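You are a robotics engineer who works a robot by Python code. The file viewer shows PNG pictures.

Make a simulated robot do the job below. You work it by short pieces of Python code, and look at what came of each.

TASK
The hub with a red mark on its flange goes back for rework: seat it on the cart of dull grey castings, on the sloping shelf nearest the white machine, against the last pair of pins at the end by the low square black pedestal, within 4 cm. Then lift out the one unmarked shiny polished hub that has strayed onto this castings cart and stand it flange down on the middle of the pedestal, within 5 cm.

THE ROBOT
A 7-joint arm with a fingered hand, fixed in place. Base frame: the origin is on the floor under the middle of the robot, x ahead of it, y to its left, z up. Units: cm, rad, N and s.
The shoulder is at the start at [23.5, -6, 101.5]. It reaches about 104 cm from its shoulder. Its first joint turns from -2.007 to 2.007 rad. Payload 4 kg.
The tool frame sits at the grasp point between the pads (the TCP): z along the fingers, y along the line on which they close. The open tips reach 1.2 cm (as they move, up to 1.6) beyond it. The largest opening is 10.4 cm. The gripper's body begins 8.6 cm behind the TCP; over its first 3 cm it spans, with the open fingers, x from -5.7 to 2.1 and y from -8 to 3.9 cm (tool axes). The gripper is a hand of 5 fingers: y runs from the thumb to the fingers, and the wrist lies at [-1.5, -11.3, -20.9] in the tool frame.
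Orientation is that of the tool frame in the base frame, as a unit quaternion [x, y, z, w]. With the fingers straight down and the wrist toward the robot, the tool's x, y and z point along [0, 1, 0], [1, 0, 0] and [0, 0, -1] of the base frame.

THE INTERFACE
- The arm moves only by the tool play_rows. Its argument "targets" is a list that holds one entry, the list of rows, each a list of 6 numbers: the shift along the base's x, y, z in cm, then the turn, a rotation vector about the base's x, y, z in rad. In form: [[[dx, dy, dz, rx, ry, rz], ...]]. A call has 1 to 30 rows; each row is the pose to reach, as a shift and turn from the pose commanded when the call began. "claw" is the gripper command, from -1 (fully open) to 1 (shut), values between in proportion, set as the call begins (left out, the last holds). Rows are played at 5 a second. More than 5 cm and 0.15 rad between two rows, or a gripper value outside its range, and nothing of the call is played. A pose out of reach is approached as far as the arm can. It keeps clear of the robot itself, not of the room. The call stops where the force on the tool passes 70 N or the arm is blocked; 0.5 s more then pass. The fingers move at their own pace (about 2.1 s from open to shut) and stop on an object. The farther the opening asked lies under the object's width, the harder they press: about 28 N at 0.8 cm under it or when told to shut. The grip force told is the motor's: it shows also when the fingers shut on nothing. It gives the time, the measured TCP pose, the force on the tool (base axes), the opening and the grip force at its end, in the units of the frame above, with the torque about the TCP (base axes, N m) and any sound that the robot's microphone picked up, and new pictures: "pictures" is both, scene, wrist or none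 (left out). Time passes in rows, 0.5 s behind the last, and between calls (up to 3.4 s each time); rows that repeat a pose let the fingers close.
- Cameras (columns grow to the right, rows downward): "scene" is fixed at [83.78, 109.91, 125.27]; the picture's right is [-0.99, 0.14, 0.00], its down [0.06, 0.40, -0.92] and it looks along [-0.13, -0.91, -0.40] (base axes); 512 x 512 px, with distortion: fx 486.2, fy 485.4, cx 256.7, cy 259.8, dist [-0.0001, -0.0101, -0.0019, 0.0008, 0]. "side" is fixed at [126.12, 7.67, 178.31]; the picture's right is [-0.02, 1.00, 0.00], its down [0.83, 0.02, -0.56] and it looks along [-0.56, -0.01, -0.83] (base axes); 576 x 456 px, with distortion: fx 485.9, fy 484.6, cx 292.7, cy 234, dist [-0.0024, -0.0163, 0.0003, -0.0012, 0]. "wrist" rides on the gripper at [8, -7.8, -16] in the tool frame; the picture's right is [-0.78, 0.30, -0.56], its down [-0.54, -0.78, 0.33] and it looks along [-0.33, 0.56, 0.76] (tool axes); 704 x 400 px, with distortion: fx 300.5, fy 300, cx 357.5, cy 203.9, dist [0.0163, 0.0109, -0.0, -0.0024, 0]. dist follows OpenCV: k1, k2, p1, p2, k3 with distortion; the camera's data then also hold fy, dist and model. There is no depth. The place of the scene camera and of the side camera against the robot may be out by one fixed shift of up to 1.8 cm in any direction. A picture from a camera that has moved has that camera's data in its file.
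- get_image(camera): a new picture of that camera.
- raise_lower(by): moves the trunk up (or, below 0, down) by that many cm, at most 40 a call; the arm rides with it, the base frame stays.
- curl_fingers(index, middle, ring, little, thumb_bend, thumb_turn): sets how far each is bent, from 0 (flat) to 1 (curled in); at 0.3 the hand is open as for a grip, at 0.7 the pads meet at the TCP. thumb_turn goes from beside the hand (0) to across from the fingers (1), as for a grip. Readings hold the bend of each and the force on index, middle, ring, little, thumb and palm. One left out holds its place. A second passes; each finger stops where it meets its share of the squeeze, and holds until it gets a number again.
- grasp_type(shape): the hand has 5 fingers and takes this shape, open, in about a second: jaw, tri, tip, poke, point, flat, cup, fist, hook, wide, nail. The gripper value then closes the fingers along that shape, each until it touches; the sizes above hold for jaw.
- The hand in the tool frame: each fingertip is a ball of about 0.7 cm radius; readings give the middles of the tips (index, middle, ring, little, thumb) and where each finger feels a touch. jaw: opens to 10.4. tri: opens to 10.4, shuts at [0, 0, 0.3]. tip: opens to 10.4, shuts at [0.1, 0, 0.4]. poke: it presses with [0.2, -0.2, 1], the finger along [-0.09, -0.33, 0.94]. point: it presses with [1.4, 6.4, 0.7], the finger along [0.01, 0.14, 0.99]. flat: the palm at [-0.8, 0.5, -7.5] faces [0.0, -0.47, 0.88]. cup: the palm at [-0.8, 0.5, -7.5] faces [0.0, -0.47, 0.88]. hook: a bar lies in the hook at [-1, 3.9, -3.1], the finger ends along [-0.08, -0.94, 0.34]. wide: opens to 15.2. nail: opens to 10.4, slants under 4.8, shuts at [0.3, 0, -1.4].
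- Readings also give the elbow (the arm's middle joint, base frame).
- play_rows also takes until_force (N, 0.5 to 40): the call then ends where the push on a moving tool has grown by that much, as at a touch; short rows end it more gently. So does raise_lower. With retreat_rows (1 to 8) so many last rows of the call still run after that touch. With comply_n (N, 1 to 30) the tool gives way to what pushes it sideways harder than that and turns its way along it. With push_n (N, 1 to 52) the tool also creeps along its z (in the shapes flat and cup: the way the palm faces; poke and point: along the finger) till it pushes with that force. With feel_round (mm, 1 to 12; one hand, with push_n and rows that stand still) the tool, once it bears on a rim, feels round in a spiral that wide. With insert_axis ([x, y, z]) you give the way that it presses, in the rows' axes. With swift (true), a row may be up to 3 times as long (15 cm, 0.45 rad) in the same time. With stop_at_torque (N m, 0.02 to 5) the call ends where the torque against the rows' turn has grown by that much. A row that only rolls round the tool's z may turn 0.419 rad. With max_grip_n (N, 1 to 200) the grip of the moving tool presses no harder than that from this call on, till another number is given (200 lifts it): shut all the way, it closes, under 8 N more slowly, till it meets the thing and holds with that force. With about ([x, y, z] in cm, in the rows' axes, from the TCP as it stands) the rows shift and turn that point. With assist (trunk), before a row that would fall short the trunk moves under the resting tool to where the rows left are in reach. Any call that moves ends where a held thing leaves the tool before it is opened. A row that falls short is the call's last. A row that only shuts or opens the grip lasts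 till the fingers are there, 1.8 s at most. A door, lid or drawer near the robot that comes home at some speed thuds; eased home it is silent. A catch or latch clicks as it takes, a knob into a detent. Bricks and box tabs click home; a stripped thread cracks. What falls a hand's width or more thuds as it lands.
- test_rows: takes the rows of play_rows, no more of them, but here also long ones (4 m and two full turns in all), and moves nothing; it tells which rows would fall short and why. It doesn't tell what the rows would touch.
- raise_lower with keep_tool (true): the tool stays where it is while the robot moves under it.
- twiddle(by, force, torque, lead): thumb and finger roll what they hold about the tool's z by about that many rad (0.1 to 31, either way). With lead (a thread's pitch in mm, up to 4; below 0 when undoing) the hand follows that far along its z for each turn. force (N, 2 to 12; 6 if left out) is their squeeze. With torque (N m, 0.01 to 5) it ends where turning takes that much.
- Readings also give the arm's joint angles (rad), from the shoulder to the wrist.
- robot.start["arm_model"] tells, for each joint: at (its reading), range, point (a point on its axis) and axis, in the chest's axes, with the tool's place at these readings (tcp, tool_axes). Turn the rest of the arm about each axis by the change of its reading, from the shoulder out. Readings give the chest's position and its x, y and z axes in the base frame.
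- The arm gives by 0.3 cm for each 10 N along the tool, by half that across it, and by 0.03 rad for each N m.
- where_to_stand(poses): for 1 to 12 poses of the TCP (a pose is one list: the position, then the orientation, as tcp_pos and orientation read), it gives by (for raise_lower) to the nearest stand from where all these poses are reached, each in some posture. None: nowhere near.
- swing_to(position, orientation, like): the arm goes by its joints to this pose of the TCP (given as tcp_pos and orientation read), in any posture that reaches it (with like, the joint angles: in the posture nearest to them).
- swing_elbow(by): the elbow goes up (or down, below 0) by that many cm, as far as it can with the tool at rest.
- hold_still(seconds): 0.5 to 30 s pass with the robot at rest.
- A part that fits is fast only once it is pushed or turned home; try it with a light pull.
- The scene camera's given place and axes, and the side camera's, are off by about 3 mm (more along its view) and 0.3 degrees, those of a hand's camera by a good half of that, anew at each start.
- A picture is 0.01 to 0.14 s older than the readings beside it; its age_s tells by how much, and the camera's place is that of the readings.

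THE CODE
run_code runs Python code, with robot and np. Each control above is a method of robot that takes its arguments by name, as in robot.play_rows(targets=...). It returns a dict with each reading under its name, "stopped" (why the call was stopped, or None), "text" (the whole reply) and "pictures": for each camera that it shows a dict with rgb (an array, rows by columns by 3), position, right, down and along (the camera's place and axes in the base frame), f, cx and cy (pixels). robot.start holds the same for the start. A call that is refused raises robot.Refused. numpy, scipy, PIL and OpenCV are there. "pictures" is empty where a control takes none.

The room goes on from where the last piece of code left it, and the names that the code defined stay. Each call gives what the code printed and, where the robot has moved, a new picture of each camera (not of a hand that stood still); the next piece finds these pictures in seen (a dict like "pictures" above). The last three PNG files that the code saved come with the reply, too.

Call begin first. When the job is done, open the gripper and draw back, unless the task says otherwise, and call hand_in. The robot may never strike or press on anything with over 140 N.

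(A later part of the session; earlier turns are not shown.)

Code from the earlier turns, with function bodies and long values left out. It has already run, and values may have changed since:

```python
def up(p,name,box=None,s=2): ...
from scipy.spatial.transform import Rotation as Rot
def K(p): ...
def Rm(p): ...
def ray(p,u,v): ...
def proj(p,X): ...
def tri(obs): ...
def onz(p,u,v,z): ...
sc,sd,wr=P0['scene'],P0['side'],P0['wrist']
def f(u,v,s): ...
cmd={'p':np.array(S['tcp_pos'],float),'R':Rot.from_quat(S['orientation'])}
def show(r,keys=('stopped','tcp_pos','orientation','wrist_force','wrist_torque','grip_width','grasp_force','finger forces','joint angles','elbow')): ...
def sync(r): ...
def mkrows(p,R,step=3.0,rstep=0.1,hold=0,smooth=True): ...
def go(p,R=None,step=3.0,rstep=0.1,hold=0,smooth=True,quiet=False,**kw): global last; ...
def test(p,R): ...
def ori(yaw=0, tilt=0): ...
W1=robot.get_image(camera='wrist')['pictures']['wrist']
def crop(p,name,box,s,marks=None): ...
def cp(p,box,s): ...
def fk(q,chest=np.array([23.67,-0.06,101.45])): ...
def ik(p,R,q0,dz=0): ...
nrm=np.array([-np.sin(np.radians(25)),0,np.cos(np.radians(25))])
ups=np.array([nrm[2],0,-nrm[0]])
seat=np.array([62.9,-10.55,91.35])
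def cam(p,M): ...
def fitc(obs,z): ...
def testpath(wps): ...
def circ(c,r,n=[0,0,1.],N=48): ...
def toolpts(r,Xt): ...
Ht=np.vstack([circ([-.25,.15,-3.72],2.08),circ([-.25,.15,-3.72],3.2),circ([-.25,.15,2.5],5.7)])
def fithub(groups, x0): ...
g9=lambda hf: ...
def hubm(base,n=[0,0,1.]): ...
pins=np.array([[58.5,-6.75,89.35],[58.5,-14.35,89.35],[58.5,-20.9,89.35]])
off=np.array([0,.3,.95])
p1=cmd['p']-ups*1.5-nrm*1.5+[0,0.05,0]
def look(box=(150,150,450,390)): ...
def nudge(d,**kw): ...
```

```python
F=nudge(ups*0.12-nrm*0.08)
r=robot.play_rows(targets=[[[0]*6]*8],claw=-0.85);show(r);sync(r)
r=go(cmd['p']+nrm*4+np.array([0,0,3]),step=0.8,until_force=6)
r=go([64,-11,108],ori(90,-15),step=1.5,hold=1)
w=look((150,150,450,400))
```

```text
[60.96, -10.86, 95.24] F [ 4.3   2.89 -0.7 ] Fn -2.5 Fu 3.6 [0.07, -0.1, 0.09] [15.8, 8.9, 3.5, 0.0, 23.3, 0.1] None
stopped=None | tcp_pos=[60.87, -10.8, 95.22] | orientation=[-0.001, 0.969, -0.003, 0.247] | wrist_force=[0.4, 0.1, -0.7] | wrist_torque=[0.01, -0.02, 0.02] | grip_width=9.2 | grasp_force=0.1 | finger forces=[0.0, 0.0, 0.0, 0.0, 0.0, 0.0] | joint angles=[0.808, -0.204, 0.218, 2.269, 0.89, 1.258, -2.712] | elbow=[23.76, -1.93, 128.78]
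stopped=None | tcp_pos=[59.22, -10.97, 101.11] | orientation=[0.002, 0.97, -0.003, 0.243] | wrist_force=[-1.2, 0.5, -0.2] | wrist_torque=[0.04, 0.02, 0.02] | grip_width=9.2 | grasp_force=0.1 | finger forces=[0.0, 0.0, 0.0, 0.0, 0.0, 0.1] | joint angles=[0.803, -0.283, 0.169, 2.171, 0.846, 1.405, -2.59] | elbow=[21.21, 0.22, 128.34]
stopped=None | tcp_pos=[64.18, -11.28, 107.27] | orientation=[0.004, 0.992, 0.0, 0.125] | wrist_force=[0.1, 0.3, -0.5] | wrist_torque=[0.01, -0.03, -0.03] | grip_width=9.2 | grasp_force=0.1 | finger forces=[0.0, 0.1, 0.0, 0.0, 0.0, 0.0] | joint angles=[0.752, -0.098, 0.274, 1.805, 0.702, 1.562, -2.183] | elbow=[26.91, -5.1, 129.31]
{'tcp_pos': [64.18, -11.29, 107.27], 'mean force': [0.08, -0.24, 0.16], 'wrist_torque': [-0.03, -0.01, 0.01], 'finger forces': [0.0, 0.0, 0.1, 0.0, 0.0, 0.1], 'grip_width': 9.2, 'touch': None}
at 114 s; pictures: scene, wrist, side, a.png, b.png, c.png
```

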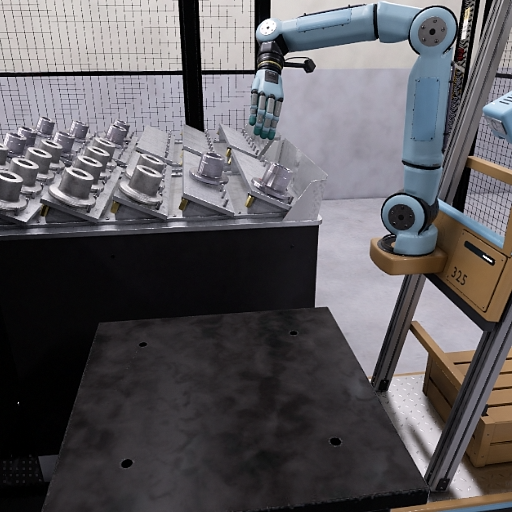

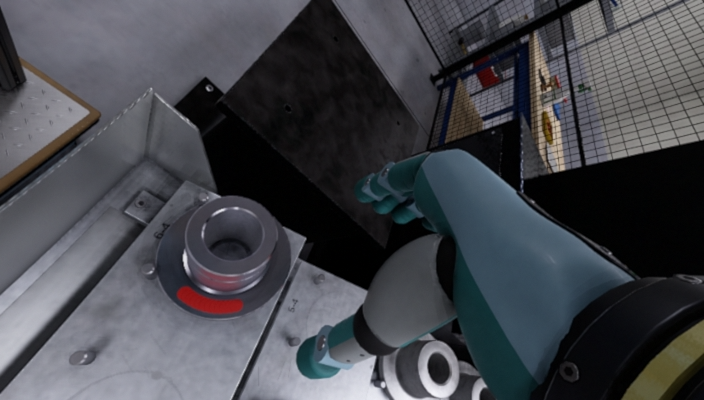

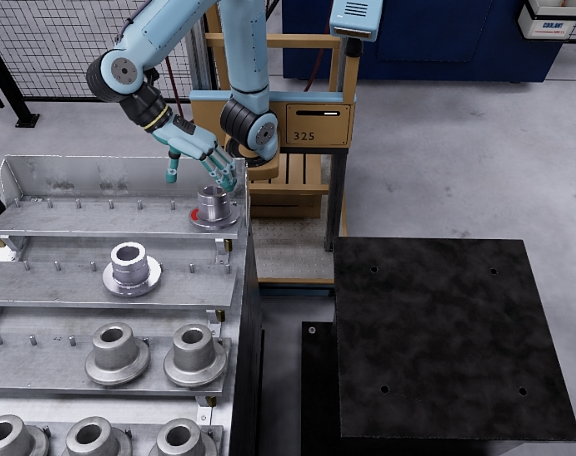

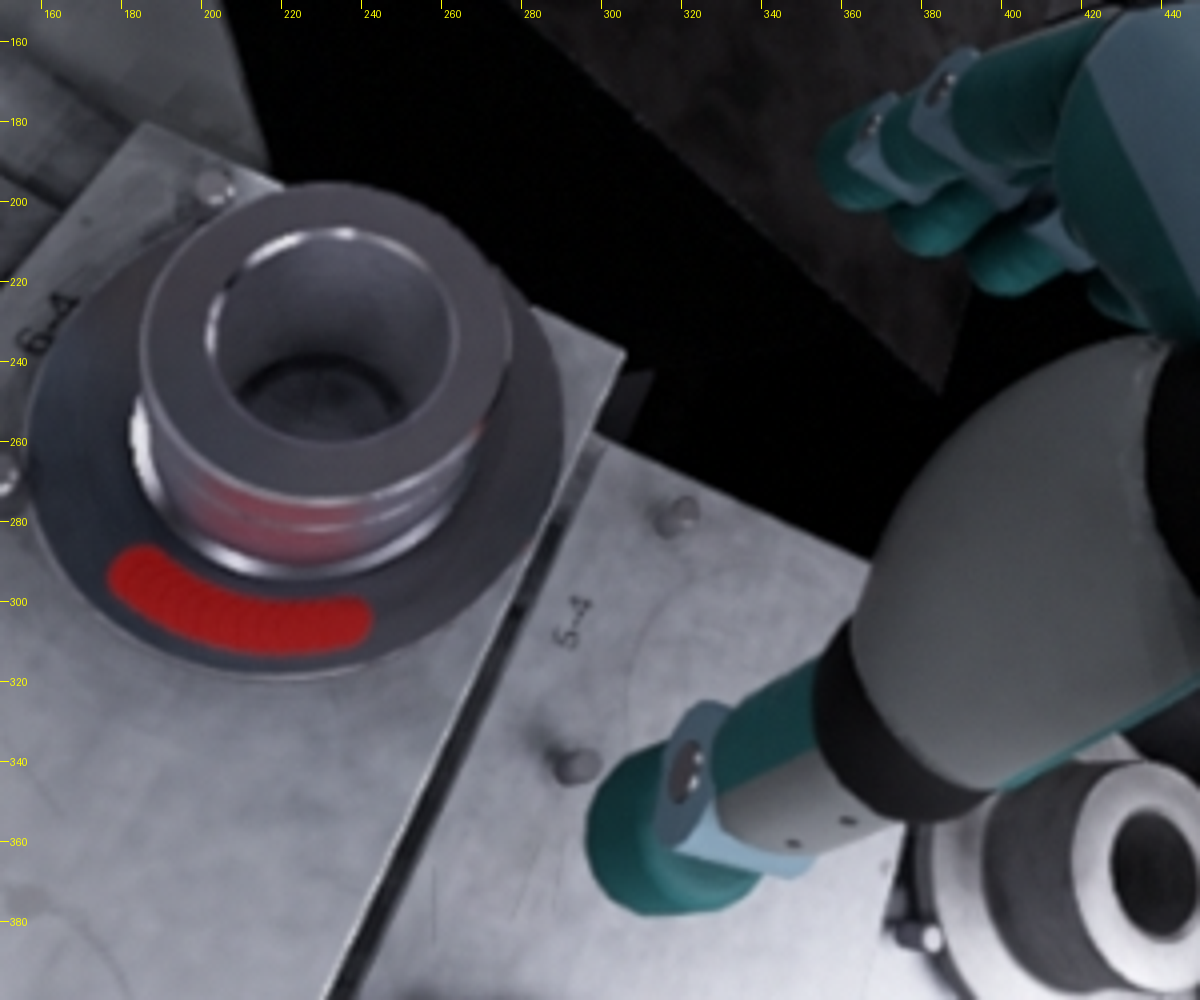

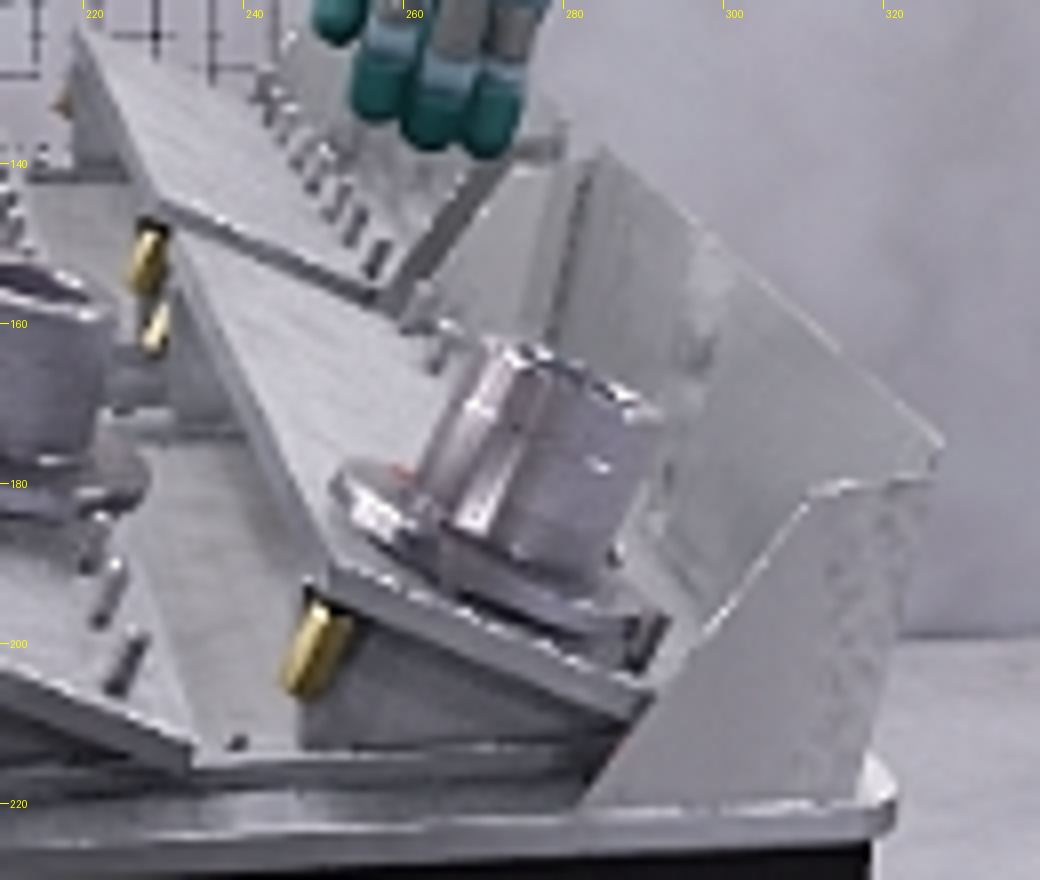

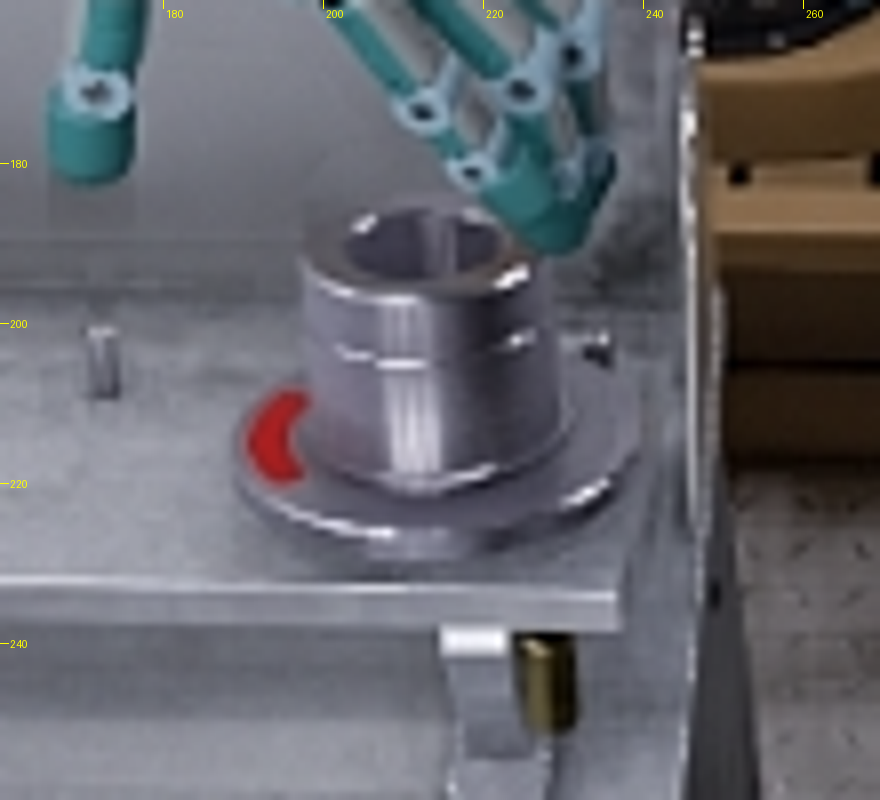

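```python
crop(w,'a.png',(110,160,330,340),5,np.vstack([hubm(seat,nrm),pins[:2]+nrm*2.2]))
st=seat+np.array([16.65,-14.2,0])
r=go([74,-24.5,108],ori(90,-15),step=2,claw=-1)
r=go(st+nrm*15,ori(90,-25),step=1.5,hold=2)
Wf=robot.get_image(camera='wrist')['pictures']['wrist']
crop(Wf,'b.png',(170,180,390,380),5,hubm(st,nrm))
```

```text
stopped=None | tcp_pos=[74.09, -24.84, 107.26] | orientation=[0.004, 0.992, 0.0, 0.125] | wrist_force=[0.1, 0.2, 0.1] | wrist_torque=[0.02, 0.01, -0.04] | grip_width=9.74 | grasp_force=0.0 | finger forces=[0.0, 0.0, 0.0, 0.0, 0.0, 0.0] | joint angles=[0.806, 0.286, 0.278, 1.353, 0.593, 1.658, -2.173] | elbow=[37.93, -16.84, 126.26]
stopped=None | tcp_pos=[73.49, -24.81, 104.21] | orientation=[0.003, 0.977, 0.0, 0.212] | wrist_force=[-0.9, 0.0, 0.1] | wrist_torque=[-0.01, 0.02, -0.06] | grip_width=9.74 | grasp_force=0.0 | finger forces=[0.1, 0.0, 0.0, 0.0, 0.0, 0.1] | joint angles=[0.876, 0.199, 0.271, 1.576, 0.703, 1.487, -2.421] | elbow=[34.77, -14.54, 127.67]
at 119 s; pictures: scene, wrist, side, a.png, b.png
```

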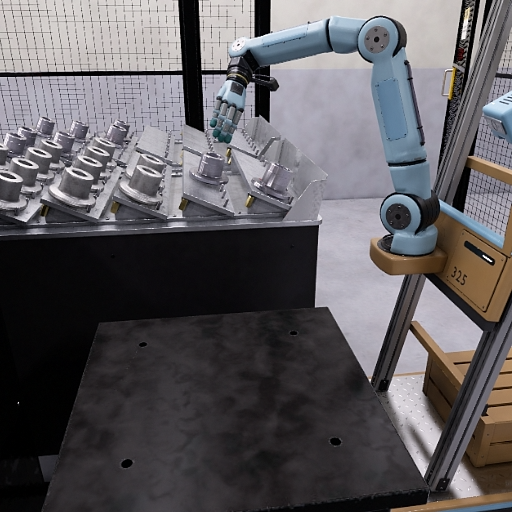

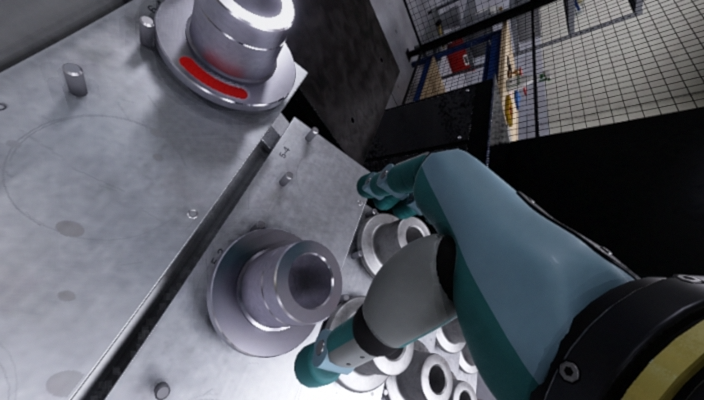

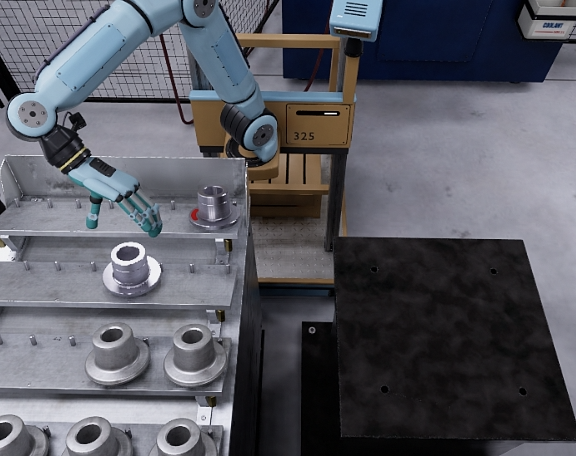

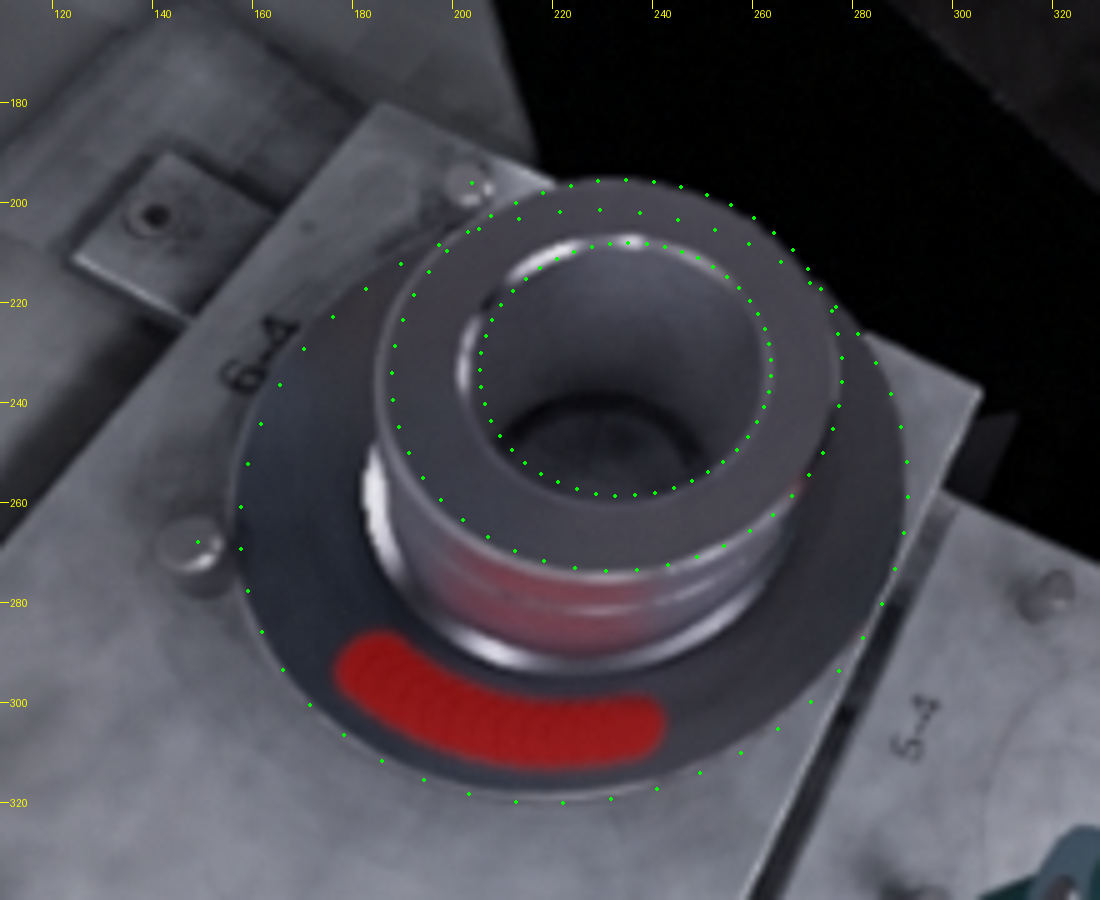

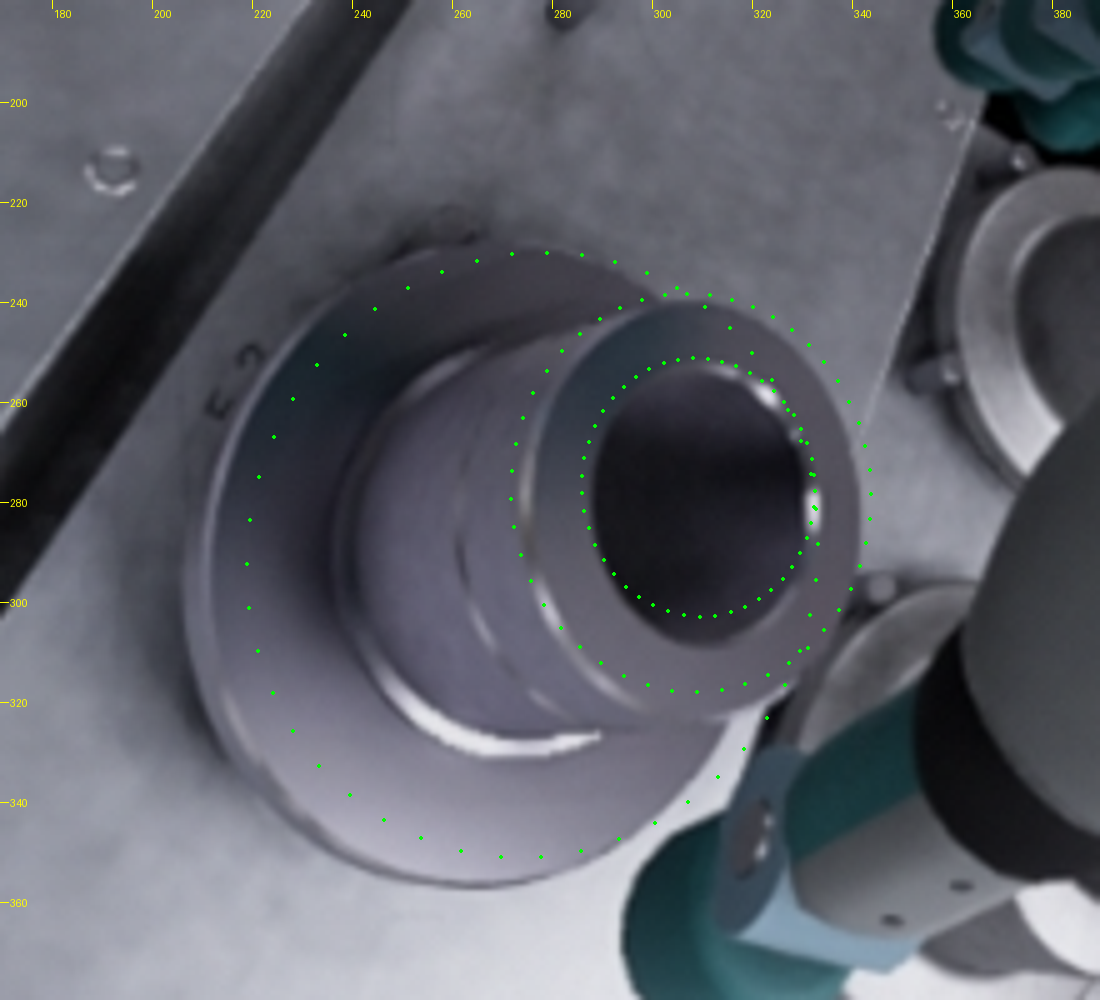

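```python
crop(wr,'a.png',(185,150,315,270),8,hubm(st,nrm))
crop(W1,'b.png',(300,190,420,300),8,hubm(st,nrm))
crop(seen['scene'],'c.png',(175,140,245,205),14,np.vstack([hubm(st-off,nrm)]))
```

```text
at 119 s; pictures: a.png, b.png, c.png
```

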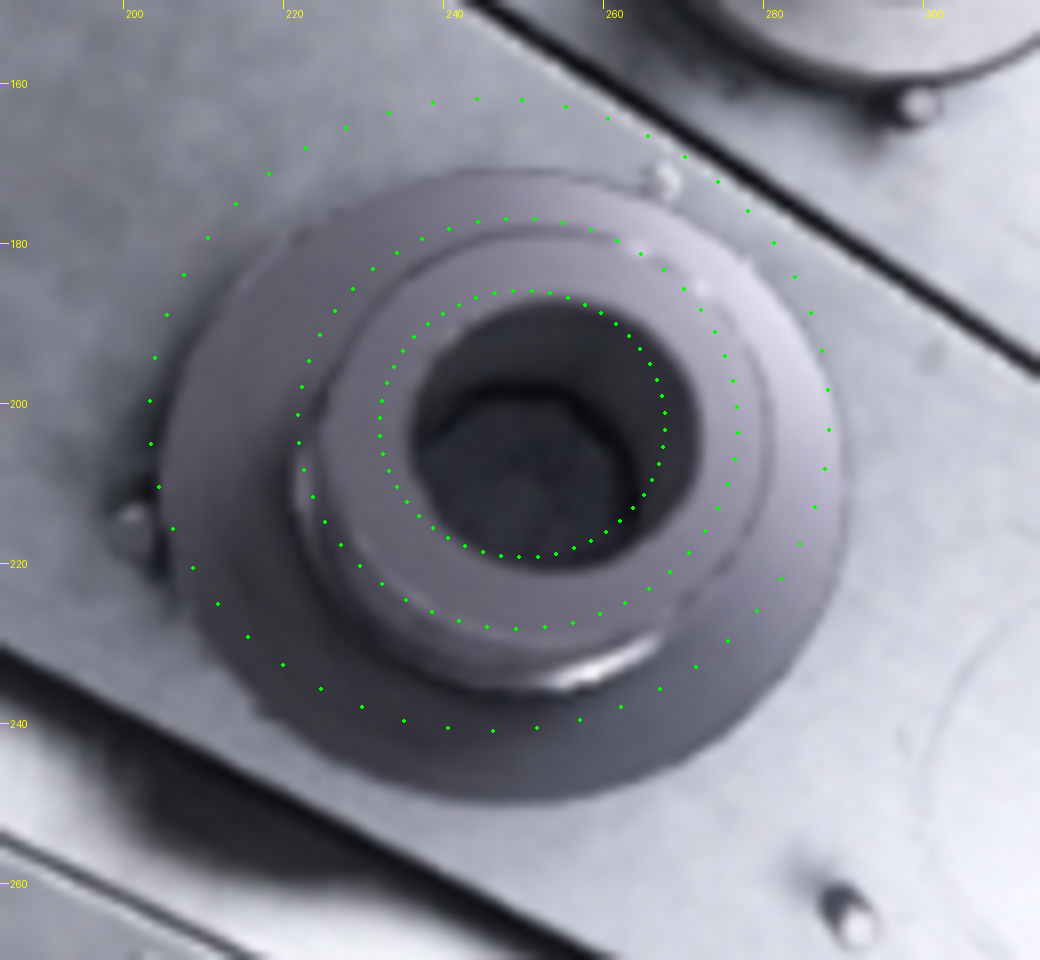

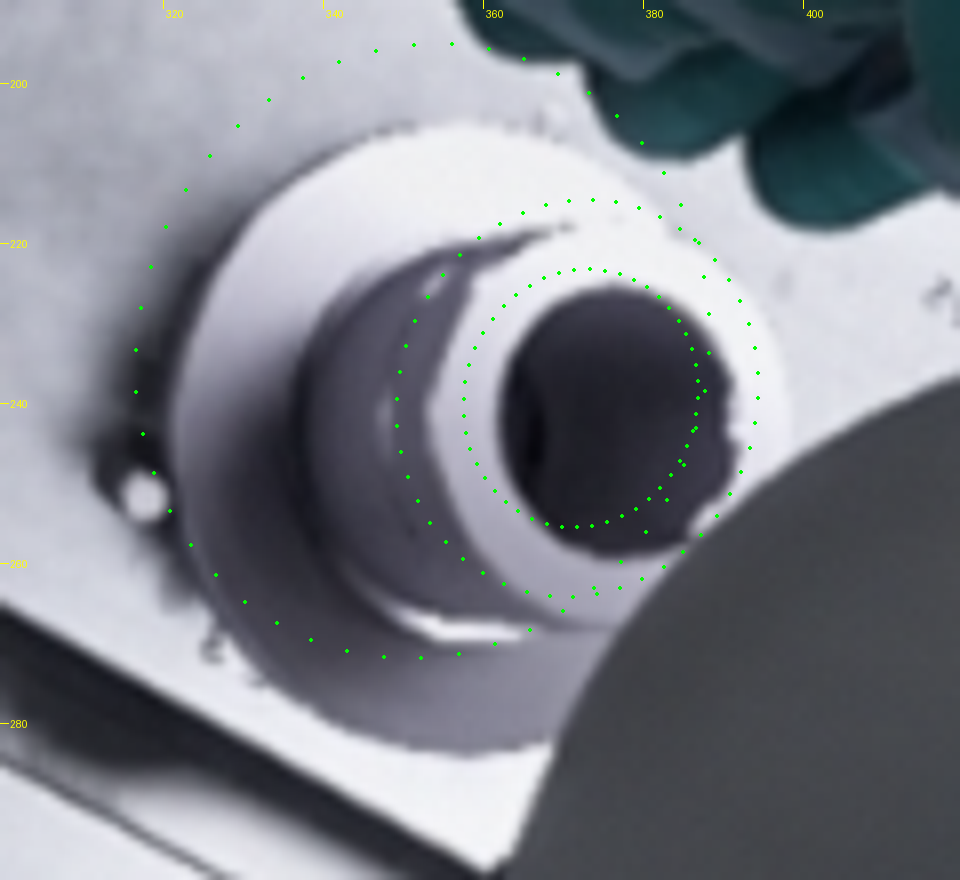

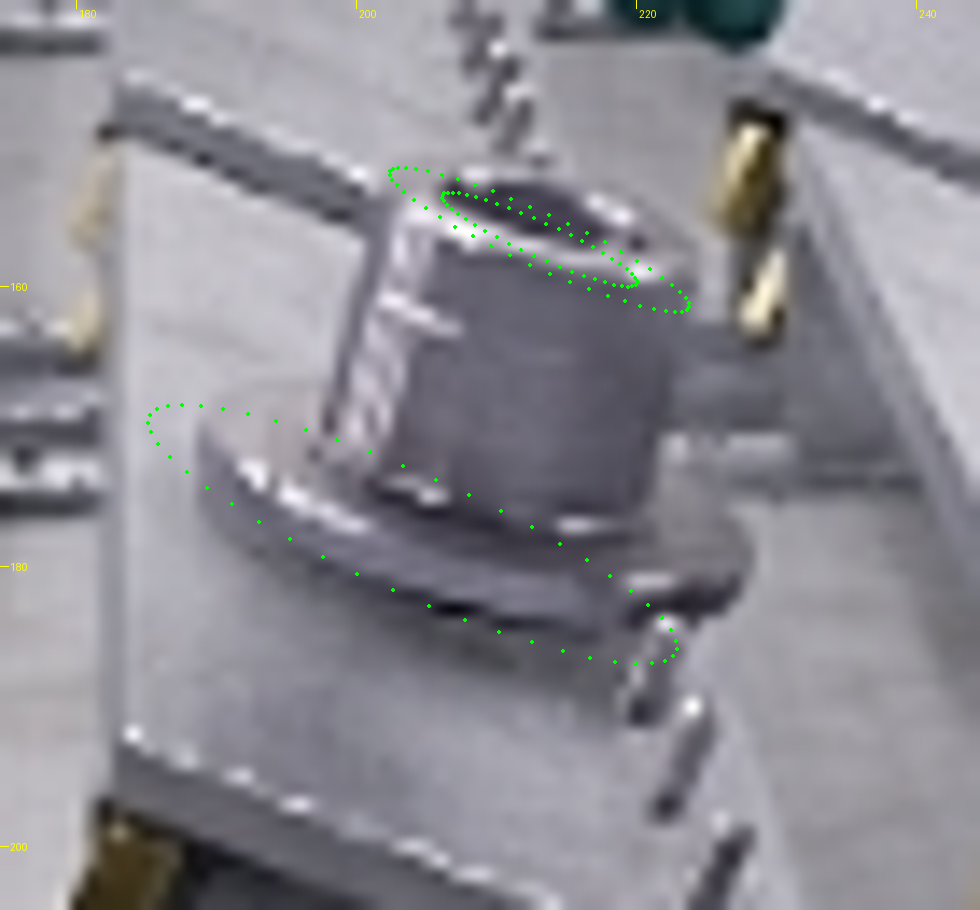

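```python
A=cp(Wf,(170,180),5);B=cp(wr,(185,150),8);C=cp(W1,(300,190),8)
g=[([A(500,246),A(350,280),A(245,400),A(207,560),A(230,720),A(330,838),A(470,884),A(640,828),
     B(510,168),B(280,245),B(162,480),B(260,708),B(500,803),B(760,700),B(848,480),B(760,270),
     C(450,124),C(250,208),C(173,420),C(240,650),C(470,754)],1.1,5.75),
   ([A(700,298),A(580,360),A(526,490),A(545,600),A(640,708),A(858,520),A(815,370),
     B(540,232),B(320,430),B(772,430),B(540,640),C(428,410),C(480,565)],7.5,3.2),
   ([A(710,365),A(592,490),A(700,647),A(815,510),B(555,295),B(411,430),B(555,574),B(702,435),C(615,283),C(498,410),C(620,559)],7.5,2.08)]
sb,sn,e=fithub(g,[*st,0,-.3]);print(sb,sn,e,np.degrees(np.arctan2(-sn[0],sn[2])),np.degrees(np.arcsin(sn[1])))
crop(Wf,'a.png',(170,180,390,380),5,hubm(sb,sn))
crop(seen['scene'],'b.png',(175,140,245,205),14,np.vstack([hubm(sb-off,sn)]))
crop(seen['side'],'c.png',(90,230,175,305),11,np.vstack([hubm(sb-off,sn)]))
fl=circ(sb,5.8,sn);print(((fl-st)@nrm).min(),((fl-st)@nrm).max())
```

```text
[ 78.32 -25.52  91.62] [-0.3   0.05  0.95] 1.2151614281748704 17.309081824281904 2.6267673763061103
-0.05779315668336142 1.5780838685850587
at 119 s; pictures: a.png, b.png, c.png
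```

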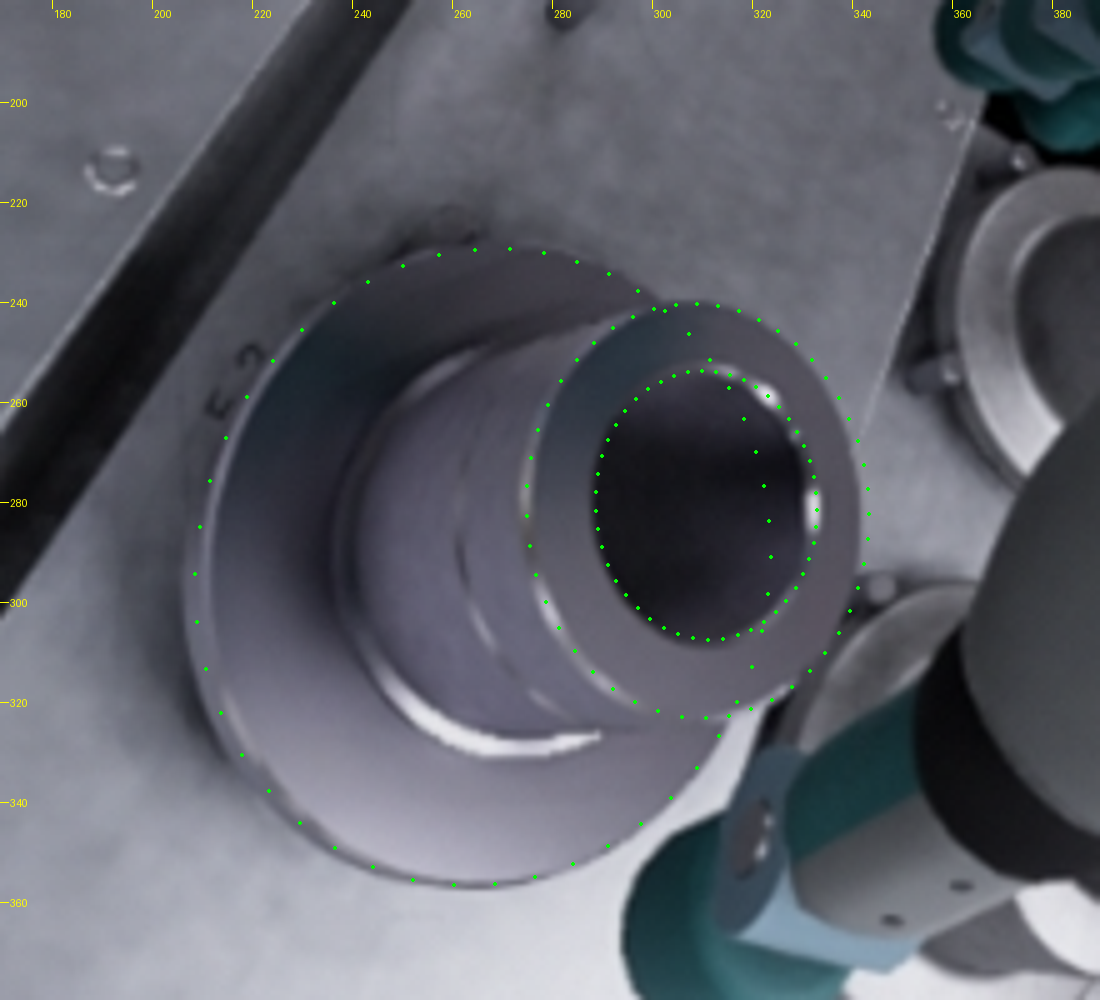

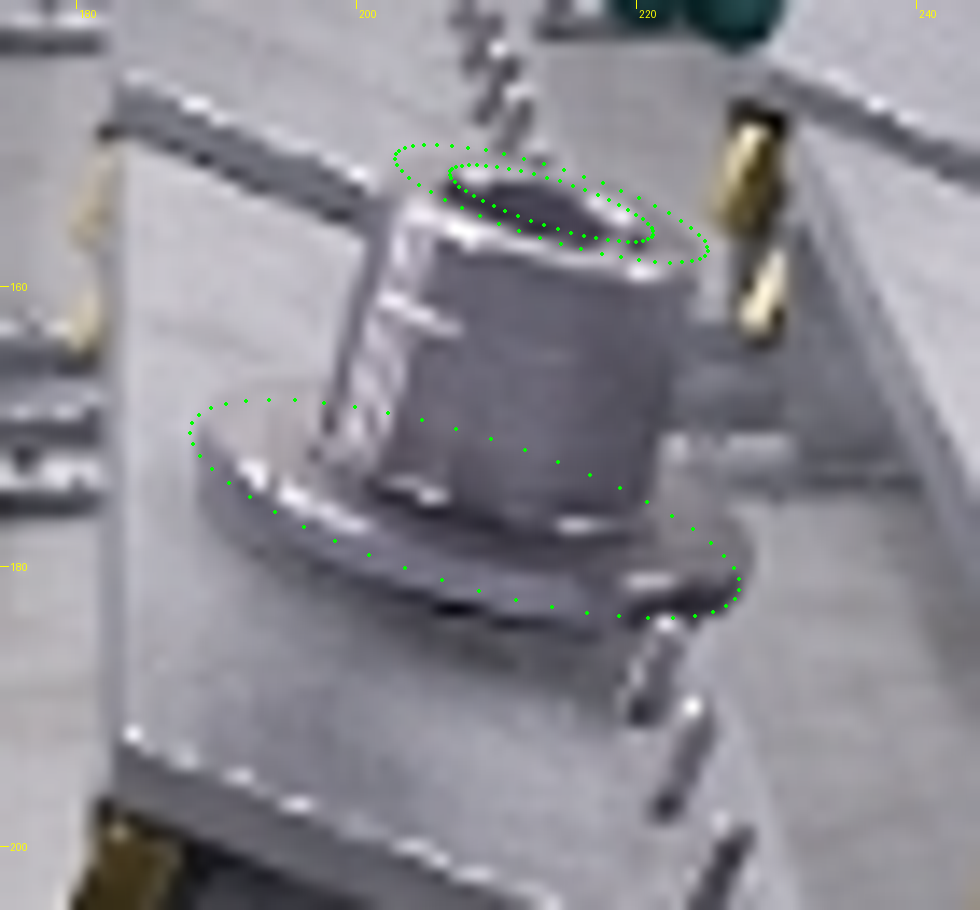

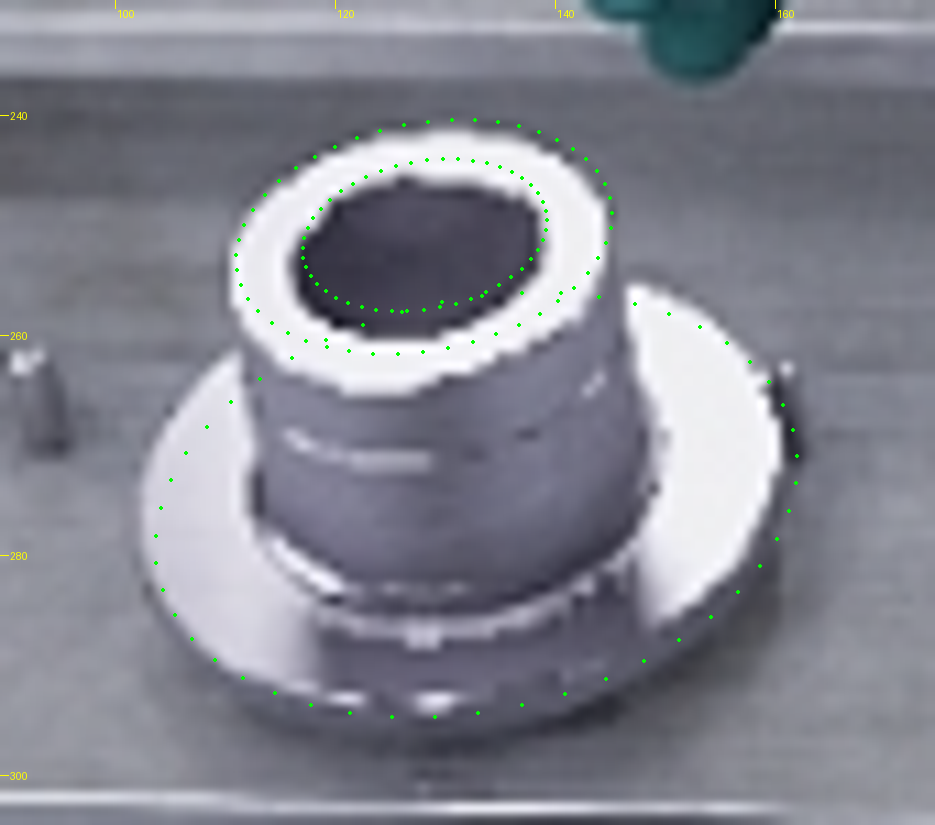

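```python
r=robot.grasp_type(shape='jaw');print(r['grip_width'],r['fingertips'])
Rs=Rot.from_euler('x',-3,degrees=True)*ori(90,-15)
ns=-Rs.apply([0,0,1]);print(ns)
sb2=np.array([78.3,-25.55,91.85])
G=sb2+ns*3.4+Rs.apply([0.3,-0.1,0]);print(G)
r=go(G+ns*7,Rs,step=1,rstep=0.05,hold=2)
Wg=robot.get_image(camera='wrist')['pictures']['wrist']
crop(Wg,'a.png',(190,170,410,380),5,hubm(sb2,ns))
```

```text
9.74 [[0.58, 5.97, 0.38], [-1.02, 5.86, 0.35], [-2.83, 5.87, -0.03], [-4.34, 5.67, -1.97], [0.06, -6.02, 0.09]]
[-0.26  0.05  0.96]
[ 77.13 -25.48  95.06]
stopped=None | tcp_pos=[75.52, -25.11, 101.22] | orientation=[-0.002, 0.992, -0.027, 0.125] | wrist_force=[1.3, 0.7, -0.6] | wrist_torque=[-0.02, -0.04, 0.04] | grip_width=9.74 | grasp_force=0.0 | finger forces=[0.0, 0.0, 0.0, 0.0, 0.1, 0.1] | joint angles=[0.78, 0.307, 0.272, 1.47, 0.545, 1.504, -2.25] | elbow=[38.49, -16.91, 126.13]
at 124 s; pictures: scene, wrist, side, a.png
```

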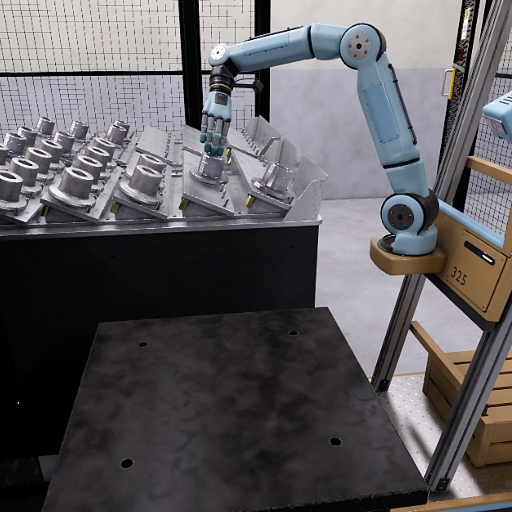

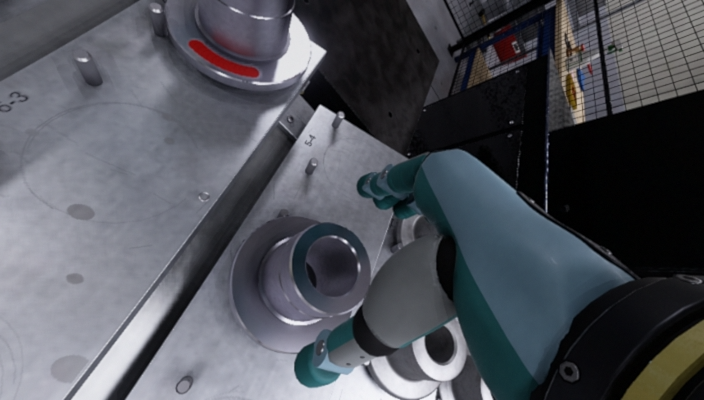

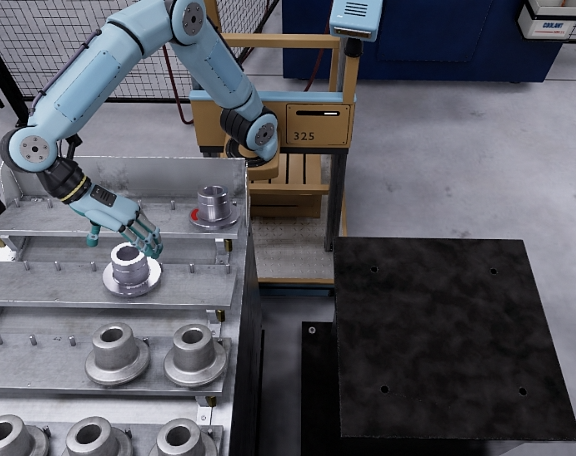

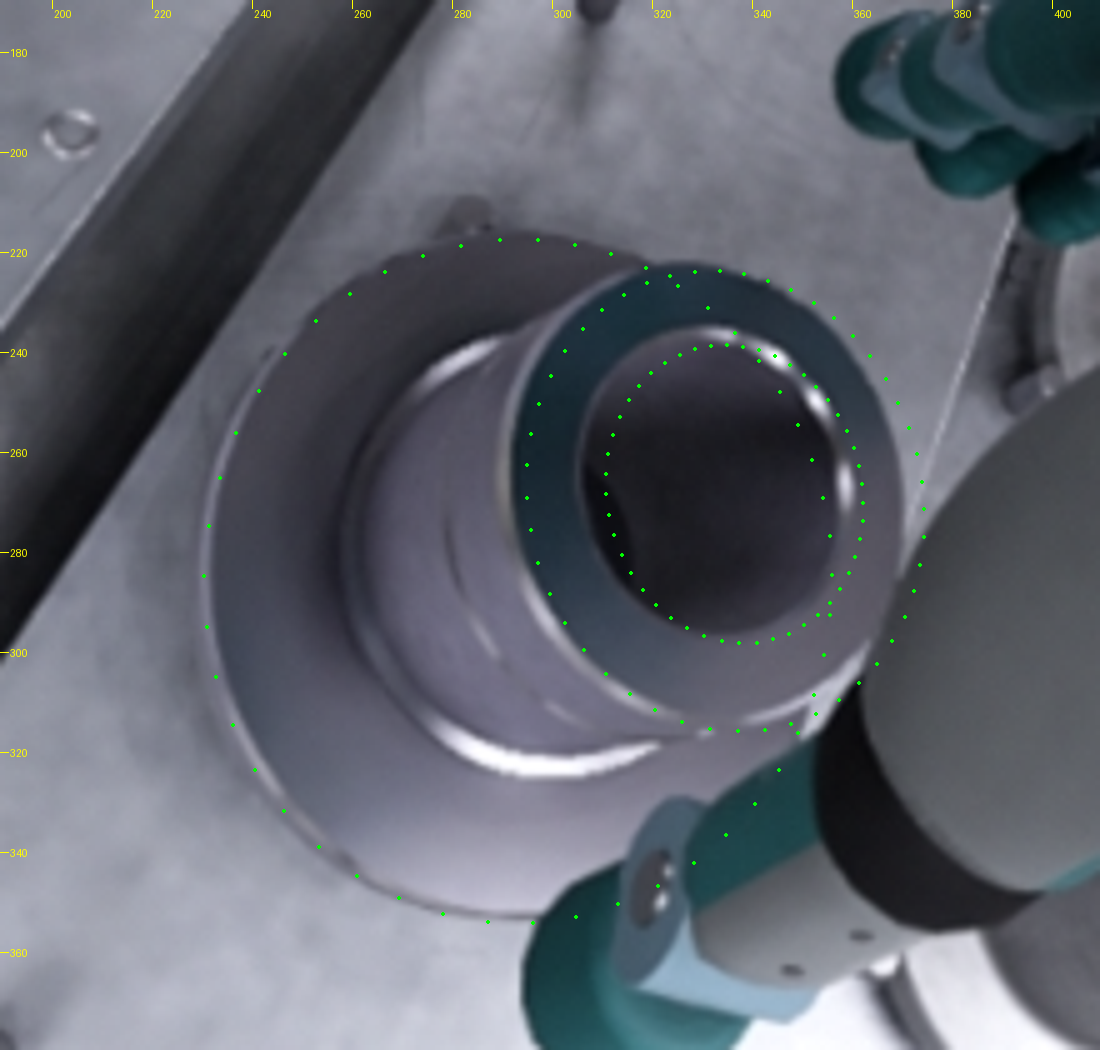

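```python
r=go(G,Rs,step=0.8,until_force=4)
r=robot.hold_still(seconds=0.5);print(r['text'])
Wh=robot.get_image(camera='wrist')['pictures']['wrist']
crop(Wh,'a.png',(230,160,470,380),5,toolpts(r,Ht))
```

```text
stopped=None | tcp_pos=[77.23, -25.52, 94.41] | orientation=[-0.002, 0.992, -0.027, 0.126] | wrist_force=[-1.5, 1.4, 1.0] | wrist_torque=[-0.05, -0.04, -0.02] | grip_width=9.74 | grasp_force=0.0 | finger forces=[1.8, 0.1, 0.1, 0.0, 0.3, 0.0] | joint angles=[0.766, 0.377, 0.276, 1.552, 0.538, 1.367, -2.314] | elbow=[40.85, -18.29, 124.45]
time_s: 129.8
tcp_pos: [77.29, -25.62, 94.48]
orientation: [-0.001, 0.991, -0.027, 0.128]
wrist_force: [-0.5, 0.4, -0.4]
mean force: [0.12, 0.35, 0.39]
wrist_torque: [-0.02, -0.01, -0.01]
grip_width: 9.51
grasp_force: 0.1
shape: jaw
bend: [0.32, 0.3, 0.3, 0.31, 0.35, 0.97]
finger forces: [0.0, 0.1, 0.0, 0.1, 0.3, 0.0]
fingertips: [[0.61, 5.77, 0.38], [-1.02, 5.86, 0.35], [-2.83, 5.87, -0.03], [-4.34, 5.67, -1.97], [0.06, -6.02, 0.09]]
joint angles: [0.768, 0.379, 0.276, 1.552, 0.539, 1.368, -2.314]
elbow: [40.66, -18.55, 124.88]
trunk travel left (down, up): [-40.2, 50.8]
chest position: [26.25, -0.08, 86.59]
chest axes: [[1.0, 0.0, -0.0011], [0.0, 1.0, 0.0007], [0.0011, -0.0007, 1.0]]
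at 130 s; pictures: scene, wrist, side, a.png
```

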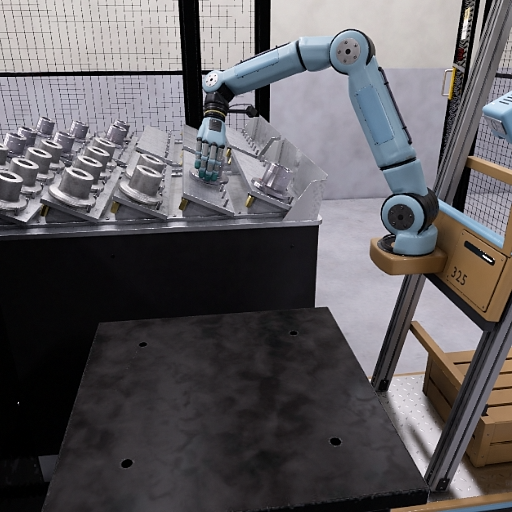

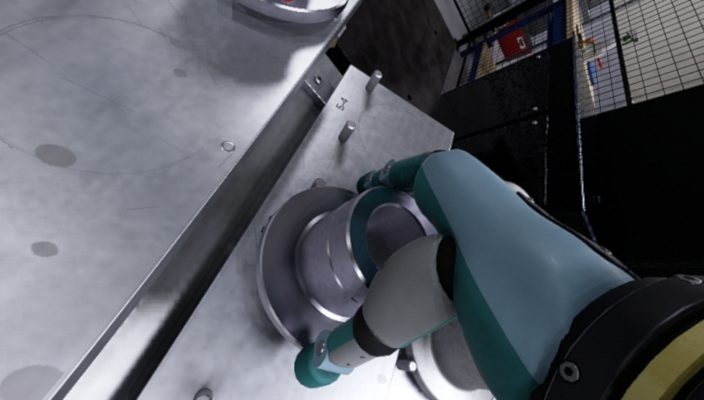

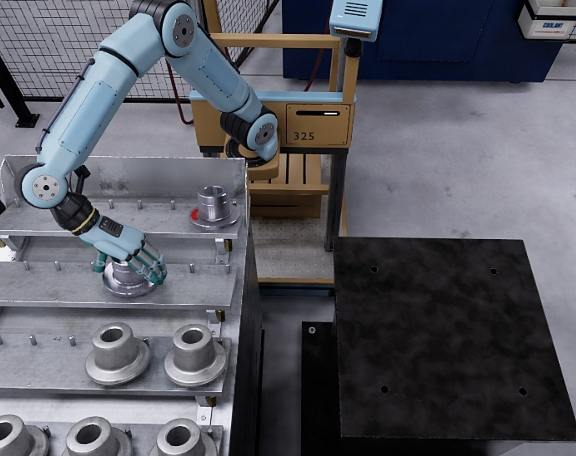

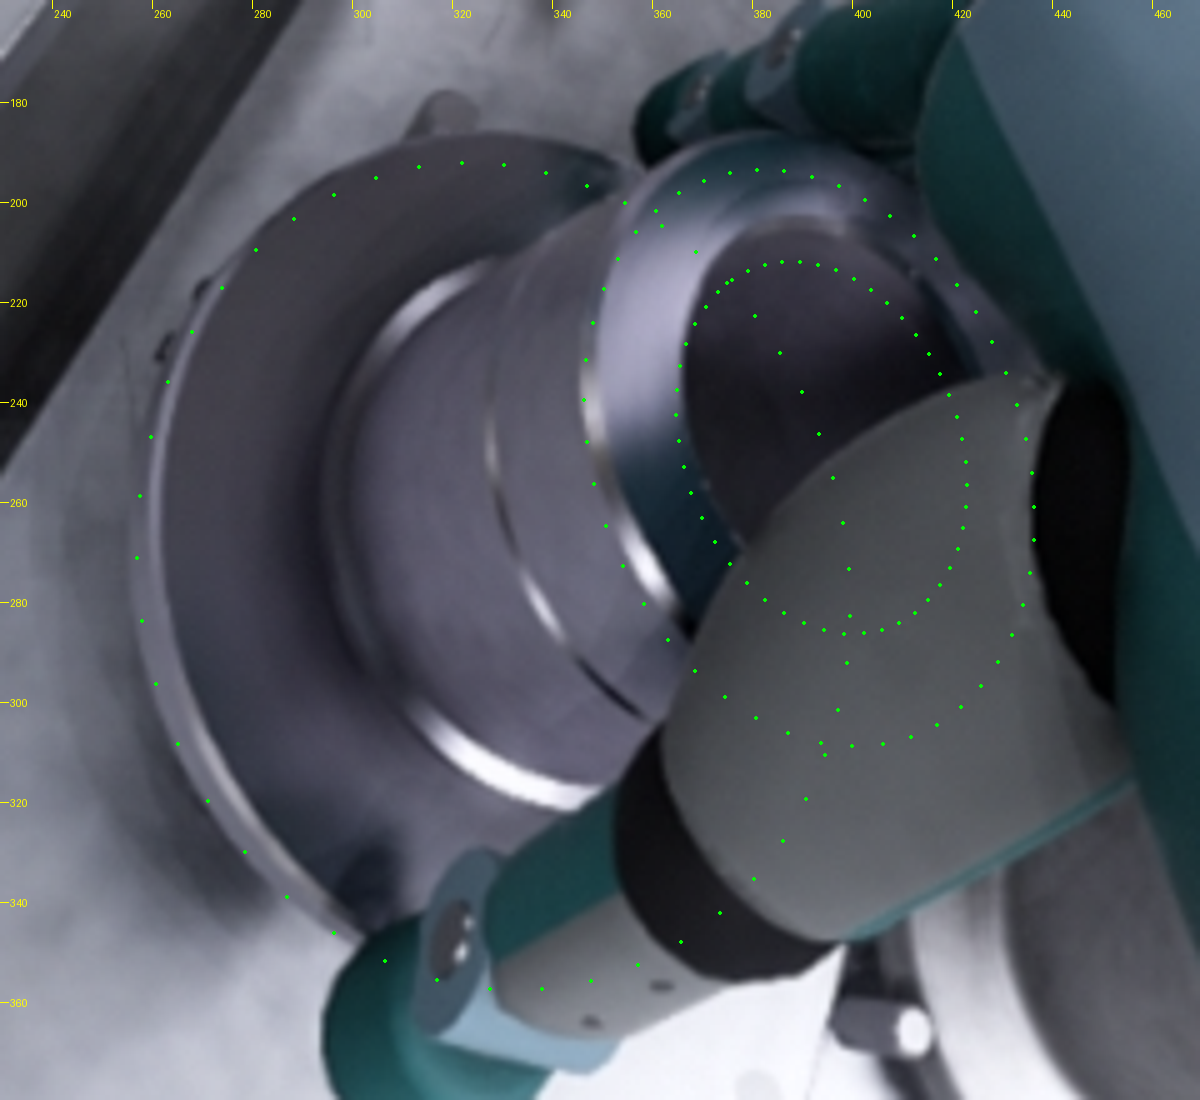

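```python
r=go(cmd['p']+np.array([0,0.35,0])+ns*0.3,step=0.2,smooth=False,hold=2)
r=robot.play_rows(targets=[[[0]*6]*12],claw=1);last=r
print(r['text'])
Wi=robot.get_image(camera='wrist')['pictures']['wrist']
crop(Wi,'a.png',(230,160,470,380),5,toolpts(r,Ht))
```

```text
stopped=None | tcp_pos=[77.22, -25.02, 94.84] | orientation=[-0.003, 0.992, -0.026, 0.127] | wrist_force=[-0.3, 0.3, -0.7] | wrist_torque=[0.0, -0.02, 0.02] | grip_width=9.51 | grasp_force=0.1 | finger forces=[0.0, 0.0, 0.1, 0.1, 0.0, 0.0] | joint angles=[0.764, 0.37, 0.278, 1.555, 0.541, 1.368, -2.307] | elbow=[40.32, -18.1, 125.04]
time_s: 136.8
tcp_pos: [77.25, -25.25, 94.78]
orientation: [-0.002, 0.992, -0.028, 0.126]
wrist_force: [-0.7, -3.2, 0.9]
mean force: [-0.02, -1.39, 0.3]
wrist_torque: [-0.04, 0.03, -0.01]
grip_width: 5.37
grasp_force: 28.5
shape: jaw
bend: [0.49, 0.49, 0.55, 0.54, 0.51, 1.0]
finger forces: [14.9, 8.4, 0.1, 0.0, 26.7, 0.0]
fingertips: [[0.67, 3.53, 0.32], [-1.17, 3.51, 0.41], [-2.72, 2.78, 0.01], [-4.37, 3.01, -1.27], [-0.13, -3.98, 0.27]]
touch: [[0.5, 3.09, 0.43], [-0.94, 3.04, 0.44], -, -, [-0.07, -3.51, 0.29]]
joint angles: [0.764, 0.37, 0.278, 1.553, 0.539, 1.368, -2.307]
elbow: [40.32, -18.1, 125.04]
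joints allow a turn about the tool's z of: [1.745, -1.745]
trunk travel left (down, up): [-40.2, 50.8]
chest position: [26.25, -0.09, 86.59]
chest axes: [[1.0, 0.0, -0.0011], [0.0, 1.0, 0.0008], [0.0011, -0.0008, 1.0]]
at 137 s; pictures: scene, wrist, side, a.png
```

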